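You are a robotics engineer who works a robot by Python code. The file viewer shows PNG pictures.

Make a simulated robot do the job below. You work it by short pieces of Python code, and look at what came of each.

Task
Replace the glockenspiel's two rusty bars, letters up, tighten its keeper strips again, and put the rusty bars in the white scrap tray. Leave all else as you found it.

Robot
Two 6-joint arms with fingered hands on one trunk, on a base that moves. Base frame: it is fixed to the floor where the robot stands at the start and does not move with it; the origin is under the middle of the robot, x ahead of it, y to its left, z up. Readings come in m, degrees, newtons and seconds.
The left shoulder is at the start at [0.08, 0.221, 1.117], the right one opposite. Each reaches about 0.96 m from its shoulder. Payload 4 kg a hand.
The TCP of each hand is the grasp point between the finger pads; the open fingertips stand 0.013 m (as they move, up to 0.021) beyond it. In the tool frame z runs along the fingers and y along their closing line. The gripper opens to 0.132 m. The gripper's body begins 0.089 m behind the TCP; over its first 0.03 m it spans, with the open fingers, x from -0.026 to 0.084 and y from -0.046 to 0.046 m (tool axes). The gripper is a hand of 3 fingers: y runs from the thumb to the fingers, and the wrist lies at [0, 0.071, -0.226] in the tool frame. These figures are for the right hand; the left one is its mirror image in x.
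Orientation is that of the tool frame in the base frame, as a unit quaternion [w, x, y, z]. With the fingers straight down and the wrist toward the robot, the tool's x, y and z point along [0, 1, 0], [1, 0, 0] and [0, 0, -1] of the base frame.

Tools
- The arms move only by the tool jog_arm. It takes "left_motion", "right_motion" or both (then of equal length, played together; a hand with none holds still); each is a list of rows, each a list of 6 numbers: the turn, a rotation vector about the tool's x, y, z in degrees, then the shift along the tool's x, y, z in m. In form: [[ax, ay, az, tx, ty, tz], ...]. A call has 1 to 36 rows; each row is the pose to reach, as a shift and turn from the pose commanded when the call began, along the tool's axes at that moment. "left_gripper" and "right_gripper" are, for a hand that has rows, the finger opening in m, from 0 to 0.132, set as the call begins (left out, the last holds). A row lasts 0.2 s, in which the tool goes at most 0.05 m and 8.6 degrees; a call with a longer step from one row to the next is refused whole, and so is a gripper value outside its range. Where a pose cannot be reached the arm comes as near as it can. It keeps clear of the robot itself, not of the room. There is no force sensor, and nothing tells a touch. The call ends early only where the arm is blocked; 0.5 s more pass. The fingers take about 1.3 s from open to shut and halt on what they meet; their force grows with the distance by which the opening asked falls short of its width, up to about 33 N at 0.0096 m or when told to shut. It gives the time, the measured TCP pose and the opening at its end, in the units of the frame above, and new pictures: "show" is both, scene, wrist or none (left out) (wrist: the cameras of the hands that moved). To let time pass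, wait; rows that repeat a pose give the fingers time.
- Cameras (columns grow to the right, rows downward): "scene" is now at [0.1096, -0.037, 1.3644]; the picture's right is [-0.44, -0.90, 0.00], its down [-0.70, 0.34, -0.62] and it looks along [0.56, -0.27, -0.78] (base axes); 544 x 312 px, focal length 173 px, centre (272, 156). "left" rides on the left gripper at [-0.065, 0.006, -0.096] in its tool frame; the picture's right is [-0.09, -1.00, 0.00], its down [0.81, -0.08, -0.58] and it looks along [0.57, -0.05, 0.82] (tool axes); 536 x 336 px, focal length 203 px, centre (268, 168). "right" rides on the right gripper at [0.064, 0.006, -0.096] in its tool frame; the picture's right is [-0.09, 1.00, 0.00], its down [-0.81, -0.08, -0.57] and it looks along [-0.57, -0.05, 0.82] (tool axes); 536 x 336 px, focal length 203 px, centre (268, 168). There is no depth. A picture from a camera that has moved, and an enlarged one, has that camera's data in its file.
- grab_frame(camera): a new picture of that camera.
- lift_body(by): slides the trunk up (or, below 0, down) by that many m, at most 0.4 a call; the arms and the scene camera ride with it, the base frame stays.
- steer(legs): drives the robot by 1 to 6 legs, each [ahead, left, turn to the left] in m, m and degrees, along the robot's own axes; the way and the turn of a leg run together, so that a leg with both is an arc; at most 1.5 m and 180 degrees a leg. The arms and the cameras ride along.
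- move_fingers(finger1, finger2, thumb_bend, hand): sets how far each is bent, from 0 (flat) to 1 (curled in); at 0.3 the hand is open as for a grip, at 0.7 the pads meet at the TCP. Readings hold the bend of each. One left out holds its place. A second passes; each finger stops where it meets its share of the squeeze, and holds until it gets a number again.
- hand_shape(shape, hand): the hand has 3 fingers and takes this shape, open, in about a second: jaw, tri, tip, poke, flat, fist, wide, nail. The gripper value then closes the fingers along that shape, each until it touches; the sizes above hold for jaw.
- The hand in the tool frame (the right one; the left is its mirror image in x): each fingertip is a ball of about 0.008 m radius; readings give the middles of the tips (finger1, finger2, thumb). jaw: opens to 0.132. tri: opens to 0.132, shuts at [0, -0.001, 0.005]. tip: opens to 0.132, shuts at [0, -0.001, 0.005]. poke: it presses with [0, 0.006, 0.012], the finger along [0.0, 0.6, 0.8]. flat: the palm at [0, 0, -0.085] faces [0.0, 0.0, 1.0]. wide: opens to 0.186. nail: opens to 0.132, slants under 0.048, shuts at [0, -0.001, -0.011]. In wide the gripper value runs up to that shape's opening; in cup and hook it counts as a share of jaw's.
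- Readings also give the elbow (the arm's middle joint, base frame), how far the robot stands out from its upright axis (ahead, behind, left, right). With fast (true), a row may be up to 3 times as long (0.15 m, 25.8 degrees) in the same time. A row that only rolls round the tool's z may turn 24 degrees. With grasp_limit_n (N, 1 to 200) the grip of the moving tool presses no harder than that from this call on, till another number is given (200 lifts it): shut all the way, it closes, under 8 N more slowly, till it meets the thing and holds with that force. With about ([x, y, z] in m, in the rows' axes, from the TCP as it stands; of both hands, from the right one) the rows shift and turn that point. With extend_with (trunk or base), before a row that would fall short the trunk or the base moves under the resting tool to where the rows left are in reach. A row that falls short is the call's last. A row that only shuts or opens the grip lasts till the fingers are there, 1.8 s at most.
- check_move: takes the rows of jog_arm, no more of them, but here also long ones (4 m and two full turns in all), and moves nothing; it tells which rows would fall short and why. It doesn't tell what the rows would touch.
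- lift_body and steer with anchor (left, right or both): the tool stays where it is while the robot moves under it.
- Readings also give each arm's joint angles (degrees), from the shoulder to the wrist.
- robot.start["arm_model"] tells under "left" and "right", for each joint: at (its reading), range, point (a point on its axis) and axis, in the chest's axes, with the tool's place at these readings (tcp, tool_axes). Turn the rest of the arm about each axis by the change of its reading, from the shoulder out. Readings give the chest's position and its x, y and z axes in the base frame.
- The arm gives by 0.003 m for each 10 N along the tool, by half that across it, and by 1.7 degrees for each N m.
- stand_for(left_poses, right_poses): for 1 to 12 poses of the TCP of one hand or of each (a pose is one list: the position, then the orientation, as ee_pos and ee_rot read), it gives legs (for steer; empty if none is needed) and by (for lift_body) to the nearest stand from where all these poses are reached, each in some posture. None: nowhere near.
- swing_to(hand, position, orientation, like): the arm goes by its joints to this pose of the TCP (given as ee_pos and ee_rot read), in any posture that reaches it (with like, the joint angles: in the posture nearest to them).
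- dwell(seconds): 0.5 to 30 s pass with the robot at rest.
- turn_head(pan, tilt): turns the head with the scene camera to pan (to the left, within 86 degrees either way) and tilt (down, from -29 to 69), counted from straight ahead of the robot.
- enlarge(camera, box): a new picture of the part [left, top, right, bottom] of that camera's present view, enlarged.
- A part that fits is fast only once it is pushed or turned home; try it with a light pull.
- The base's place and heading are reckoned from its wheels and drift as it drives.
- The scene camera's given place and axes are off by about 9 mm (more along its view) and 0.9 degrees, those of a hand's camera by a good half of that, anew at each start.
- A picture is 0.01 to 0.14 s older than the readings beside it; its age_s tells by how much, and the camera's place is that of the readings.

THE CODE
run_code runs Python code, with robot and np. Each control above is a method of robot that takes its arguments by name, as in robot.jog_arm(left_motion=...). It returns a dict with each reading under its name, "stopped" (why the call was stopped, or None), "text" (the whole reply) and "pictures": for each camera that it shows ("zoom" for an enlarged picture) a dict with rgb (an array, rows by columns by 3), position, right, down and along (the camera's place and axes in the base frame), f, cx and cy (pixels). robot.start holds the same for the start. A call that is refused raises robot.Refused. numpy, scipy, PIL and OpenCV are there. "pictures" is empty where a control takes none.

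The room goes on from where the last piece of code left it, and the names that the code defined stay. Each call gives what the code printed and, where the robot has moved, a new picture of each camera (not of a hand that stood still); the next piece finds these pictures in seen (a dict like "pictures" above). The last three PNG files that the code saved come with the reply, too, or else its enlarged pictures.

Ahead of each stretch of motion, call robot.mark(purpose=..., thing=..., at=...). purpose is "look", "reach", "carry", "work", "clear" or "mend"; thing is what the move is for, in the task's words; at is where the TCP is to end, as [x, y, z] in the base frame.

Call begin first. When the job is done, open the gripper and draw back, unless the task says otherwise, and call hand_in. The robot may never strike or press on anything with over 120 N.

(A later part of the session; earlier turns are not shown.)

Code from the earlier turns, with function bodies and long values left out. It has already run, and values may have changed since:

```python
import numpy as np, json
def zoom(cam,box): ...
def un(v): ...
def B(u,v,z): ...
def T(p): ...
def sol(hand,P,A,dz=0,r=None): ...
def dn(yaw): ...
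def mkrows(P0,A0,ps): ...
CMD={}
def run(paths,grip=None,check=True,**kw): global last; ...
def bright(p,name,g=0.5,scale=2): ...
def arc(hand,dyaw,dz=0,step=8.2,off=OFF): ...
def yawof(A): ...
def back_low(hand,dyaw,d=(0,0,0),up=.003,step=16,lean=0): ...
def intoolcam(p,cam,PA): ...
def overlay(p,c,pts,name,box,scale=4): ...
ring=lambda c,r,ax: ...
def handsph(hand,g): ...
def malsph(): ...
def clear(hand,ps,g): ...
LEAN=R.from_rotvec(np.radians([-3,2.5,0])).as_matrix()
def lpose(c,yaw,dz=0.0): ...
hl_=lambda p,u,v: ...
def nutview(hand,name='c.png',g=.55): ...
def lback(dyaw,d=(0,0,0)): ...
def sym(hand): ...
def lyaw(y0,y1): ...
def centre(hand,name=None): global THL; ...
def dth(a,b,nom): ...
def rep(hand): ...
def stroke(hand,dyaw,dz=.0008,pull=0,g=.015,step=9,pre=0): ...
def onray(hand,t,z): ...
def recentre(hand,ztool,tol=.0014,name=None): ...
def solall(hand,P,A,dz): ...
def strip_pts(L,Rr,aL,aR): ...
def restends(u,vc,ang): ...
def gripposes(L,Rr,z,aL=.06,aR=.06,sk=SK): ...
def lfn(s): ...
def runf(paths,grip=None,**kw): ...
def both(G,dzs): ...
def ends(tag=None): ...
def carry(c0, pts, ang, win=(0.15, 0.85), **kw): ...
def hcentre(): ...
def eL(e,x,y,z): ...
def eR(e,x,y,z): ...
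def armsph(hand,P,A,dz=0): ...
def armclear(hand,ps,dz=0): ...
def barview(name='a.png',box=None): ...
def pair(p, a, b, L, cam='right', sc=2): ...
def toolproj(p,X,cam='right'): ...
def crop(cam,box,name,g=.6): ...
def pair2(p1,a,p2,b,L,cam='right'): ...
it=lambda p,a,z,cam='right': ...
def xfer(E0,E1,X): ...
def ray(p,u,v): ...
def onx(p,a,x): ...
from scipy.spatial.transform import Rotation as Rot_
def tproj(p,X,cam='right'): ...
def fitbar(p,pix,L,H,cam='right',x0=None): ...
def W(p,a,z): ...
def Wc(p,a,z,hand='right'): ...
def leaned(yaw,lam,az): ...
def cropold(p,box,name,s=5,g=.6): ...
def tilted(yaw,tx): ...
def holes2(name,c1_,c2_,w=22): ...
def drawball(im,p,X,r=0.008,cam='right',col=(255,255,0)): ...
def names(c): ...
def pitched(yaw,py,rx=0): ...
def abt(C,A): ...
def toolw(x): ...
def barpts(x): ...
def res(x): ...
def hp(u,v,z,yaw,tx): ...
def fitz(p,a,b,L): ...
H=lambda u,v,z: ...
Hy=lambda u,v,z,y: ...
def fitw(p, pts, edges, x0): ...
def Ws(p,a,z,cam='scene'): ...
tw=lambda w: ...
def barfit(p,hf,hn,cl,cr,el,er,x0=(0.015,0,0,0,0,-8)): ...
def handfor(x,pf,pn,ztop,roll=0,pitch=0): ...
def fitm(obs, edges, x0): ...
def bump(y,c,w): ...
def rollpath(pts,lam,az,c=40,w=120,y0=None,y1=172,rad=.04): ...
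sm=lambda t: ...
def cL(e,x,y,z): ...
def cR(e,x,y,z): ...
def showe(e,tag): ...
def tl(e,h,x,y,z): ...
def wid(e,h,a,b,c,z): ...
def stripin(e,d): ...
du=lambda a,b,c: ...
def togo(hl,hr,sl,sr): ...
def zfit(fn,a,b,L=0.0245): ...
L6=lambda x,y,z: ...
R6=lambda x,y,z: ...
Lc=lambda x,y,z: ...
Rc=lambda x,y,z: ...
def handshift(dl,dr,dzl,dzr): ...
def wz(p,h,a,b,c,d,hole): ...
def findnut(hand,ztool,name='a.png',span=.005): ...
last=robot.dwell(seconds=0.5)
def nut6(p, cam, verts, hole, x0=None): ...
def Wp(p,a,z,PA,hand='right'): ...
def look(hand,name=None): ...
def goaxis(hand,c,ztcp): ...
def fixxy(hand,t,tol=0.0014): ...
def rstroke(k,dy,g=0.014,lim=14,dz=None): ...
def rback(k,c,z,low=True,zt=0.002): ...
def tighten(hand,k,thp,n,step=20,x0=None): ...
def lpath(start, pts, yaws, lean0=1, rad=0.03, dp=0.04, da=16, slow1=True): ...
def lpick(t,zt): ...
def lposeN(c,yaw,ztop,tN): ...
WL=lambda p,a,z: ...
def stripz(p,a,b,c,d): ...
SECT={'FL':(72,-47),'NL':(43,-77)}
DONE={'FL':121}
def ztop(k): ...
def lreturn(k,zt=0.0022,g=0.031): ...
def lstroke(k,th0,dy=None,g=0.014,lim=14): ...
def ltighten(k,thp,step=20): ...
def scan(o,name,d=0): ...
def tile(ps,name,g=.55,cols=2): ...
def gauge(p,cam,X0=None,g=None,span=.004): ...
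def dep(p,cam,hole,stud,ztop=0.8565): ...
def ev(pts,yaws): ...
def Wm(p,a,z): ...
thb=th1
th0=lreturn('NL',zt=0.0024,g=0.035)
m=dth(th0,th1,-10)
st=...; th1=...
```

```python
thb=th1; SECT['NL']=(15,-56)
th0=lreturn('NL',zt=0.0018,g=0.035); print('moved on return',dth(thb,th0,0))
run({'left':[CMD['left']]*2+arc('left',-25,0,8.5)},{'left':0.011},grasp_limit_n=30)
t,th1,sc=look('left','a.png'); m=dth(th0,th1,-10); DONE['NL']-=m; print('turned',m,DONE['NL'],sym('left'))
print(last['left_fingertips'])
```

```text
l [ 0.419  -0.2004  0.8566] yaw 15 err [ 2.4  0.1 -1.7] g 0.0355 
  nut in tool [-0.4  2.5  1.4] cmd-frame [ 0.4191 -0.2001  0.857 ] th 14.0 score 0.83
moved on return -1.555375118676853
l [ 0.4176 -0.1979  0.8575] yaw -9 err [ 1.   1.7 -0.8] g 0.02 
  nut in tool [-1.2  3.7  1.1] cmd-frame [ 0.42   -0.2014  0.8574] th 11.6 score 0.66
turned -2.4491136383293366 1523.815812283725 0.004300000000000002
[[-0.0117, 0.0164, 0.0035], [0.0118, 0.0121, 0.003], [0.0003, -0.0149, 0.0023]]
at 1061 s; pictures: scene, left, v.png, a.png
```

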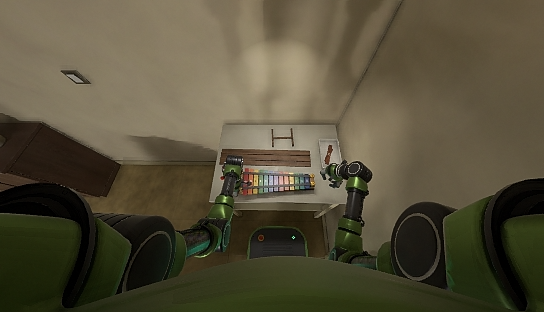

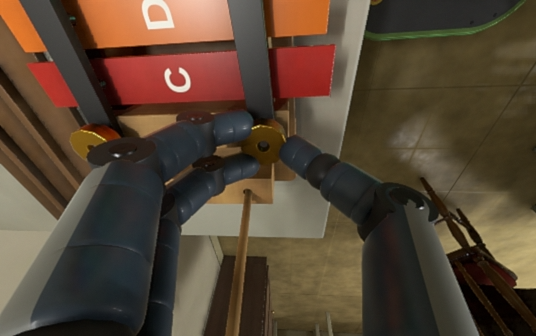

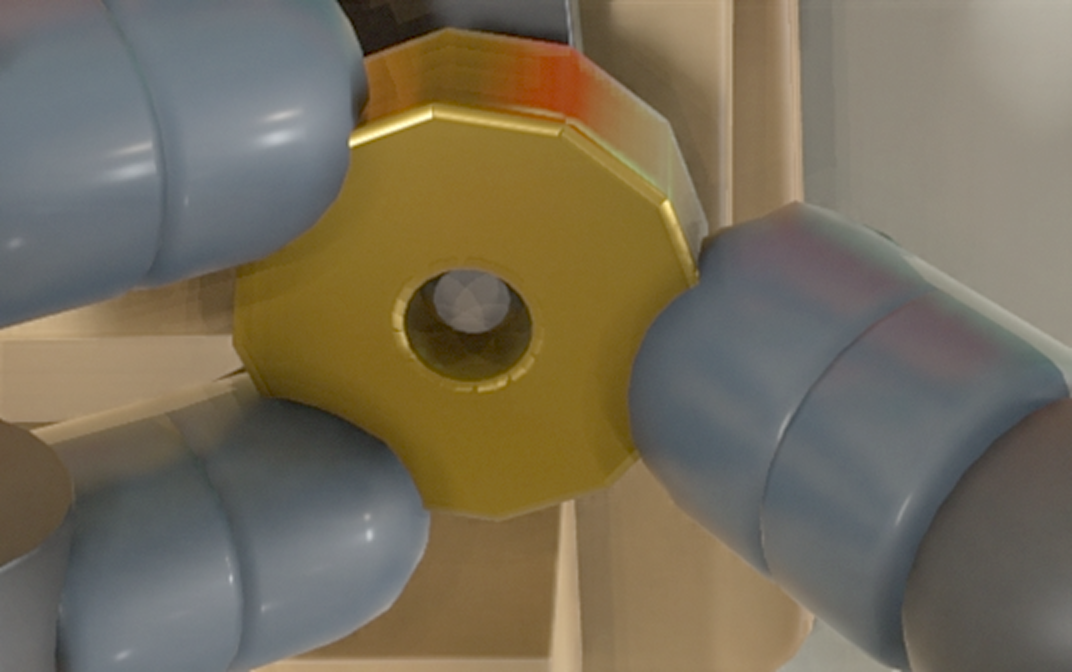

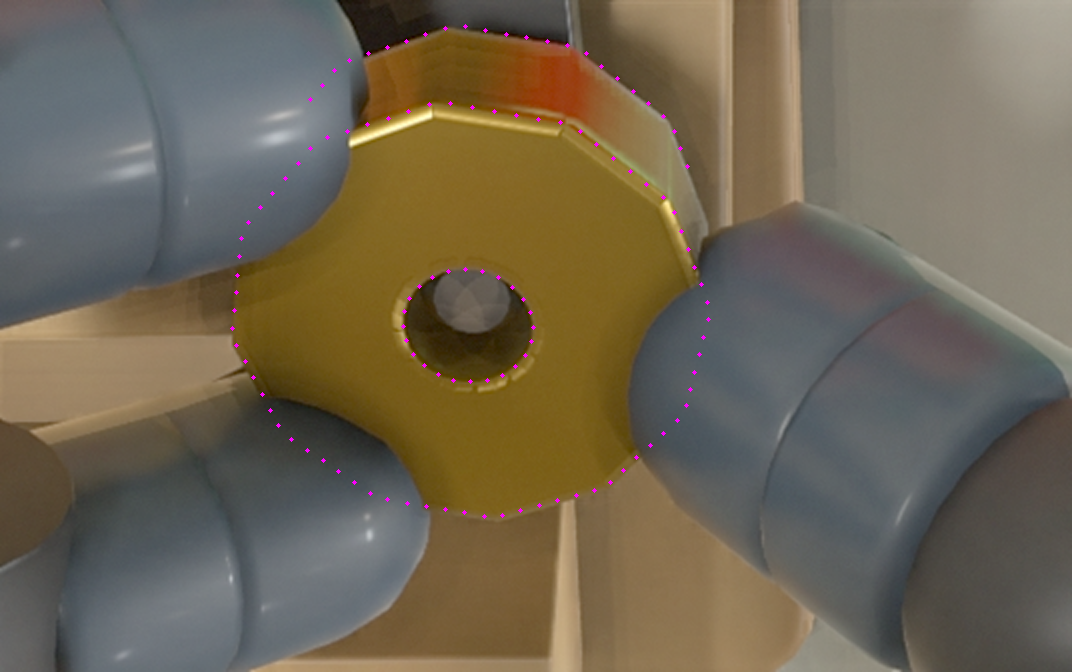

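```python
P,A=CMD['left']; u0,v0,z0=T(P); y0=yawof(A)
up=[(P,A),(P,A),(P+[0,0,0.008],A),(P+[0,0,0.028],A)]
def tilt(ps,deg):
    n=len(ps); ax=un(du(0,1,0))
    return [(p,Rot_.from_rotvec(-ax*np.radians(deg)*(i+1)/n).as_matrix()@a) for i,(p,a) in enumerate(ps)]
out=tilt(lpath(up[-1],[(u0-.01,v0-.012,0.925),(0.335,-0.20,0.965),(0.29,-0.10,0.97)],[y0+3,y0+8,y0+10],dp=.035,da=8,rad=.03),25)
print(len(out),np.round(clear('left',up+out,.04),3),np.round(armclear('left',up+out),3))
print([np.round(sol('left',*q)[0]) if sol('left',*q) else None for q in out[::2]])
print(robot.check_move(left_motion=mkrows(*CMD['left'],up+out))['text'][:400])
```

```text
7 [0.015 0.015 0.014 0.013 0.039 0.043 0.047 0.055 0.061 0.075 0.091] [0.052 0.052 0.058 0.074 0.101 0.121 0.141 0.16  0.17  0.183 0.202]
[None, None, array([   8.,  -27.,    0.,  118.,   -6., -109.,   -9.]), array([ 31., -33.,   0., 121.,  -8., -98., -30.])]
left hand would fall short: row 4, 5, 6, 7, 10, 11 (row 4: joint 5 at its end (1 is at the shoulder); short by 0.006 m and 0.0 degrees; no clear posture reaches the last pose from here; it does with the base 0.0 m ahead and 0.1 to the left; it does with the tool turned by [7.0, 12.0, 5.0] degrees about the base axes; with extend_with the robot looks for a place from which the rows are in reach)
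le
at 1061 s; pictures: scene
```

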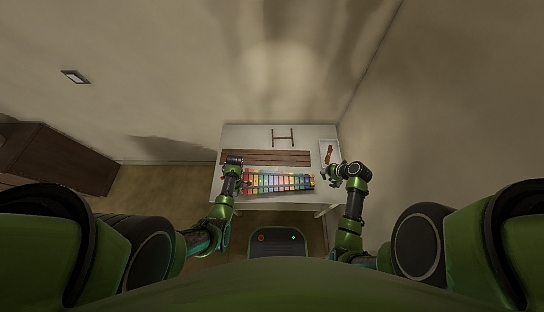

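```python
ax=un(du(0,1,0))
def pose(u,v,z,yaw,tl): return B(u,v,z),Rot_.from_rotvec(-ax*np.radians(tl)).as_matrix()@dn(yaw)@LEAN
keys=[(u0,v0,z0+.007,y0,1),(u0,v0,z0+.022,y0,6),(u0-.004,v0-.002,z0+.045,y0,13),(u0-.018,v0-.002,z0+.072,y0+2,20),(u0-.043,v0+.004,z0+.092,y0+5,27),(u0-.072,v0+.02,z0+.104,y0+9,32),(u0-.095,v0+.05,z0+.11,y0+14,35),(u0-.108,v0+.085,z0+.112,y0+19,36),(u0-.113,v0+.115,z0+.112,y0+23,36),(u0-.115,v0+.13,z0+.112,y0+25,36)]
out=[(P,A),(P,A)]+[pose(*k) for k in keys]
print(np.round(clear('left',out,.04),3),np.round(armclear('left',out),3))
print([np.round(sol('left',*q)[0][5]) if sol('left',*q) else None for q in out])
print(robot.check_move(left_motion=mkrows(*CMD['left'],out))['text'][:400])
```

```text
[0.015 0.015 0.015 0.019 0.036 0.038 0.04  0.047 0.064 0.076 0.09  0.099] [0.052 0.052 0.059 0.069 0.091 0.121 0.151 0.178 0.198 0.21  0.218 0.223]
[np.float64(-111.0), np.float64(-111.0), np.float64(-112.0), np.float64(-111.0), np.float64(-108.0), np.float64(-105.0), np.float64(-98.0), np.float64(-91.0), np.float64(-86.0), np.float64(-87.0), np.float64(-91.0), np.float64(-93.0)]
left hand would fall short: row 9, 10, 11, 12 (row 9: the arm would meet the robot's body; short by 0.007 m and 1.0 degrees; no clear posture reaches the last pose from here; it does with the base 0.1 m ahead and 0.0 to the left; it does with the tool turned by [-6.0, 14.0, -2.0] degrees about the base axes; with extend_with the robot looks for a place from which the rows are in reach)
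left finger
at 1061 s; pictures: scene
```

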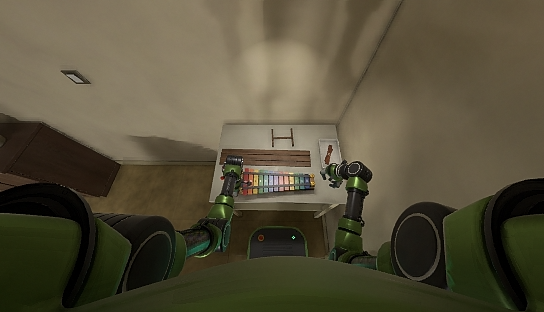

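```python
keys=[(u0,v0,z0+.007,y0,1),(u0,v0,z0+.022,y0,6),(u0-.004,v0-.002,z0+.045,y0,13),(u0-.014,v0-.002,z0+.075,y0,20),(u0-.03,v0,z0+.105,y0,26),(u0-.048,v0+.003,z0+.133,y0,30),(u0-.062,v0+.006,z0+.155,y0,32),(u0-.068,v0+.008,z0+.165,y0,33)]
out=[(P,A),(P,A),(P,A)]+[pose(*k) for k in keys]
cl=clear('left',out,.04); print(np.round(cl,3),np.round(armclear('left',out),3))
ck=robot.check_move(left_motion=mkrows(*CMD['left'],out))['text']; print(ck[:400])
if 'short' not in ck and cl.min()>0.01:
    robot.mark(purpose='clear',thing='keeper strip nut (near left)',at=[float(x) for x in out[-1][0]])
    run({'left':out},{'left':0.04})
    crop('scene',[205,115,355,205],'a.png',.8)
    crop('scene',[215,158,285,200],'b.png',.8)
    crop('scene',[275,130,350,200],'c.png',.8)
```

```text
[0.015 0.015 0.015 0.015 0.019 0.036 0.04  0.04  0.045 0.058 0.065] [0.052 0.052 0.052 0.059 0.069 0.091 0.123 0.158 0.192 0.218 0.23 ]
every row is in reach
left fingertips at the last pose, as now bent (base frame): [[0.394, -0.14, 1.028], [0.388, -0.116, 1.029], [0.366, -0.127, 1.013]]
Traceback (most recent call last):
  File "code372", line 7, in <module>
    run({'left':out},{'left':0.04})
    ~~~^^^^^^^^^^^^^^^^^^^^^^^^^^^^
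  File "code29", line 21, in run
    for h,ps in paths.items(): CMD[h]=ps[-1]; rep(h)
                                              ~~~^^^
  File "code86", line 10, in rep
    P,A=pose(hand); Pc,Ac=CMD[hand]
        ~~~~^^^^^^
TypeError: pose() missing 4 required positional arguments: 'v', 'z', 'yaw', and 'tl'
at 1065 s; pictures: scene, left
```

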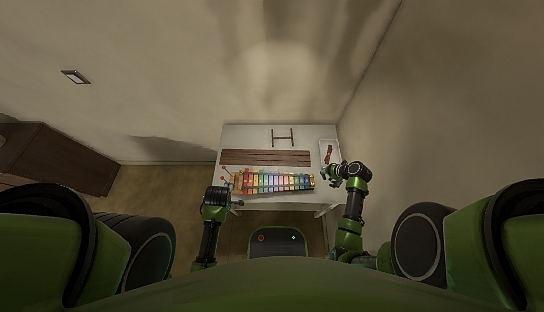

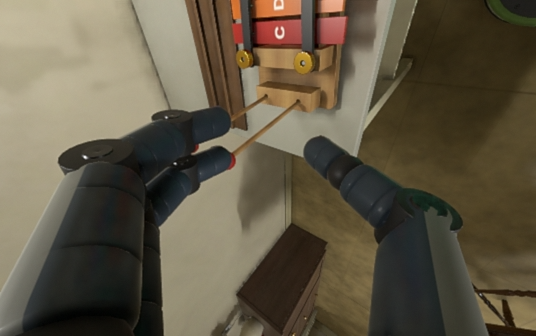

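```python
print(last['stopped'])
def pose(hand,r=None):
    r=r or last; q=r[hand+'_ee_rot']; return np.array(r[hand+'_ee_pos']),Rot_.from_quat([q[1],q[2],q[3],q[0]]).as_matrix()
rep('left')
crop('scene',[205,115,355,205],'a.png',.8)
crop('scene',[215,158,285,200],'b.png',.8)
crop('scene',[275,130,350,200],'c.png',.8)
```

```text
None
l [ 0.3473 -0.1921  1.0245] yaw -12 err [-1.2 -0.5  1.2] g 0.0399
at 1065 s; pictures: a.png, b.png, c.png
```

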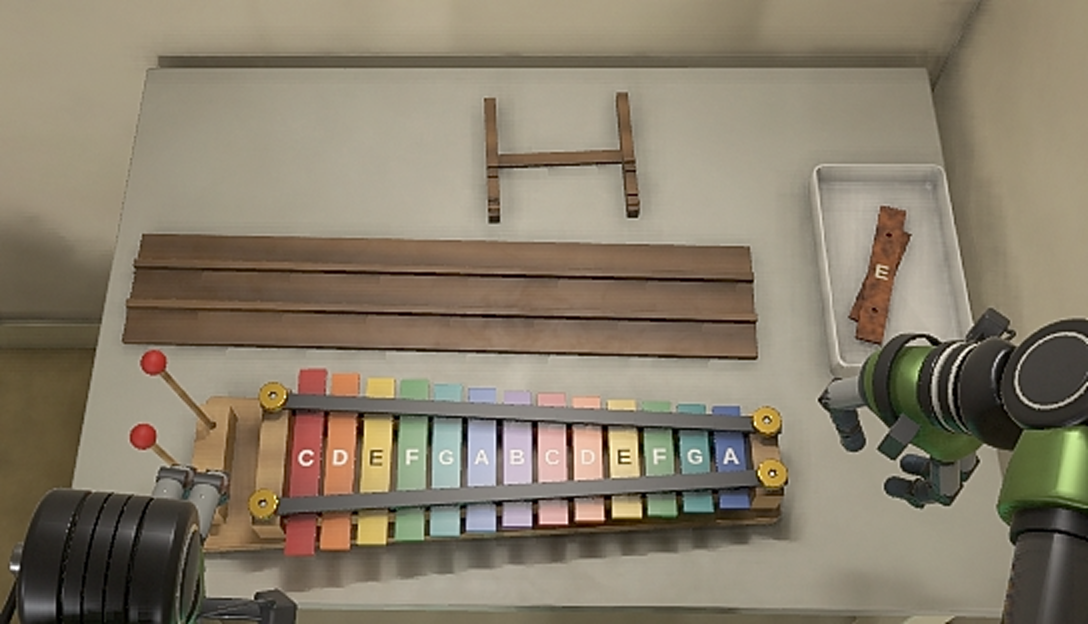

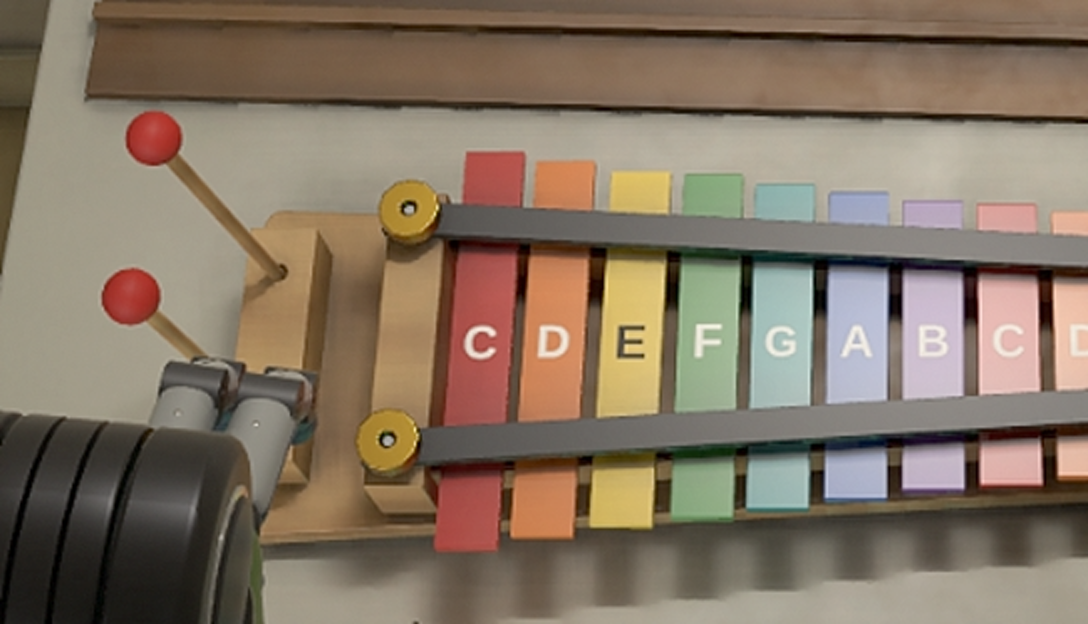

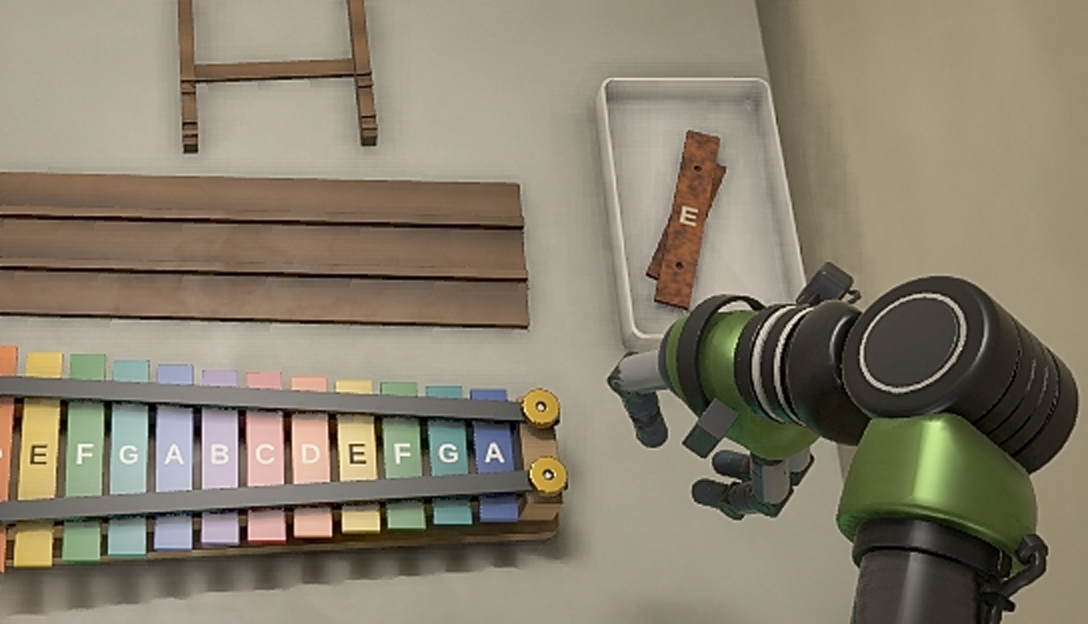

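```python
crop('left',[215,0,365,110],'a.png',.7)
r=robot.grab_frame(camera='right'); bright(r['pictures']['right'],'b.png',.7)
crop('scene',[230,165,320,200],'c.png',.8)
print(last['right_grip_width'],last['left_grip_width'],T(np.array(last['right_ee_pos'])))
```

```text
0.027 0.0399 [ 0.4205 -0.6902  0.9604]
at 1065 s; pictures: a.png, b.png, c.png
```

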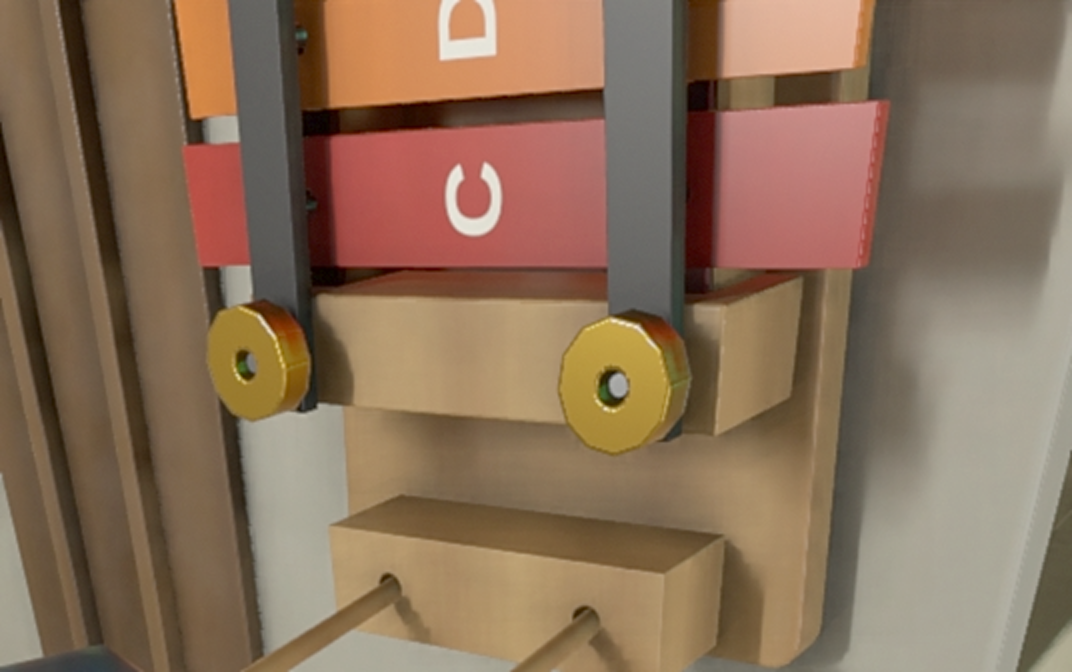

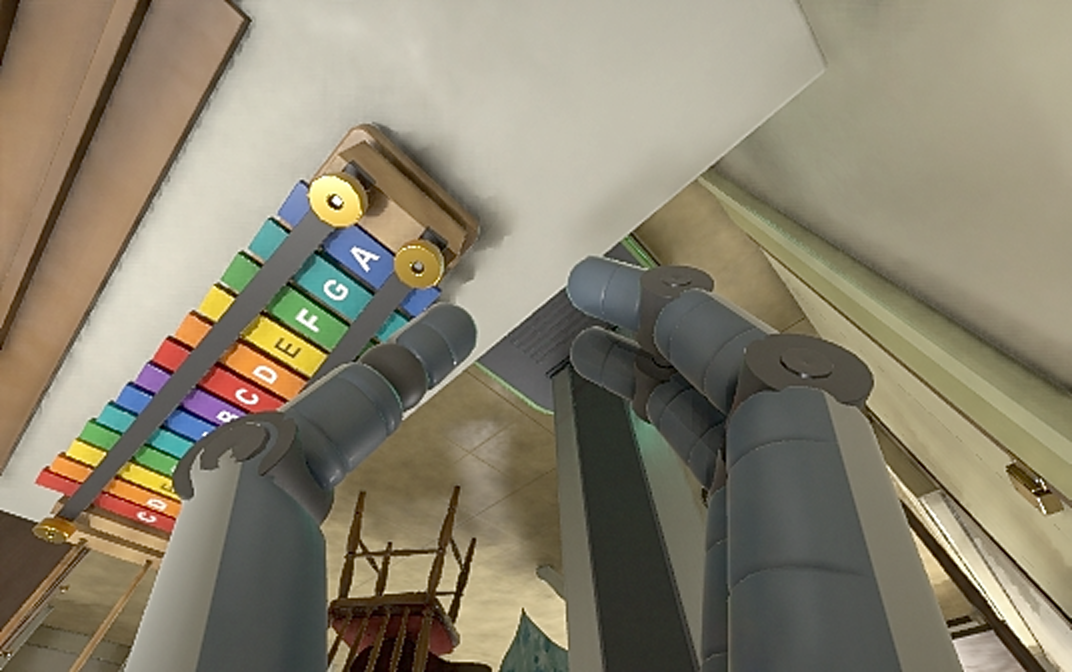

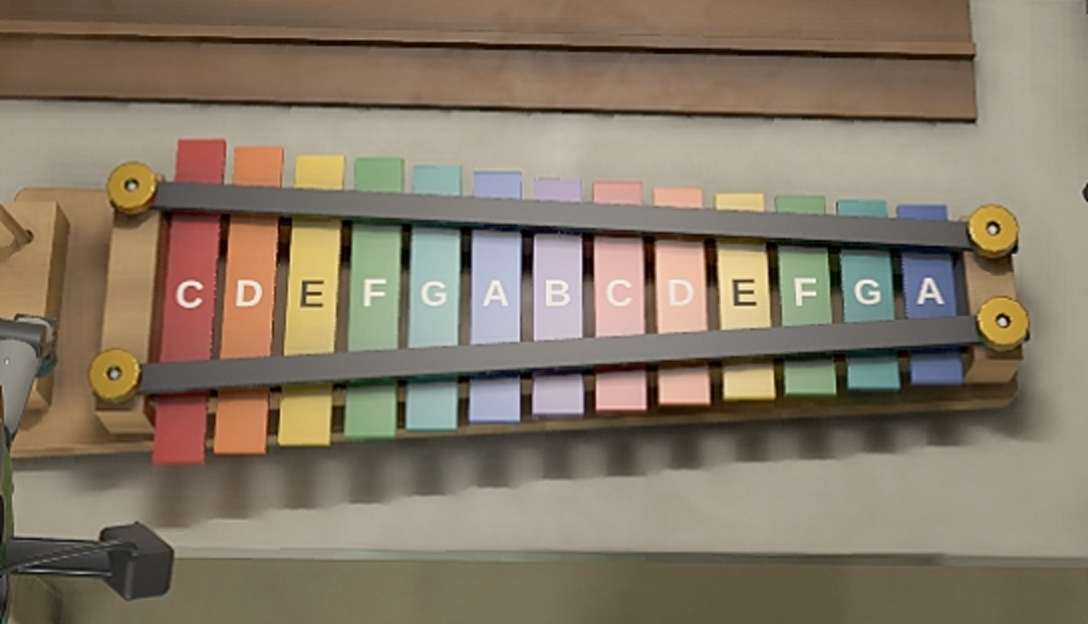

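Request:
hand_in()

```text
Handed in.
```

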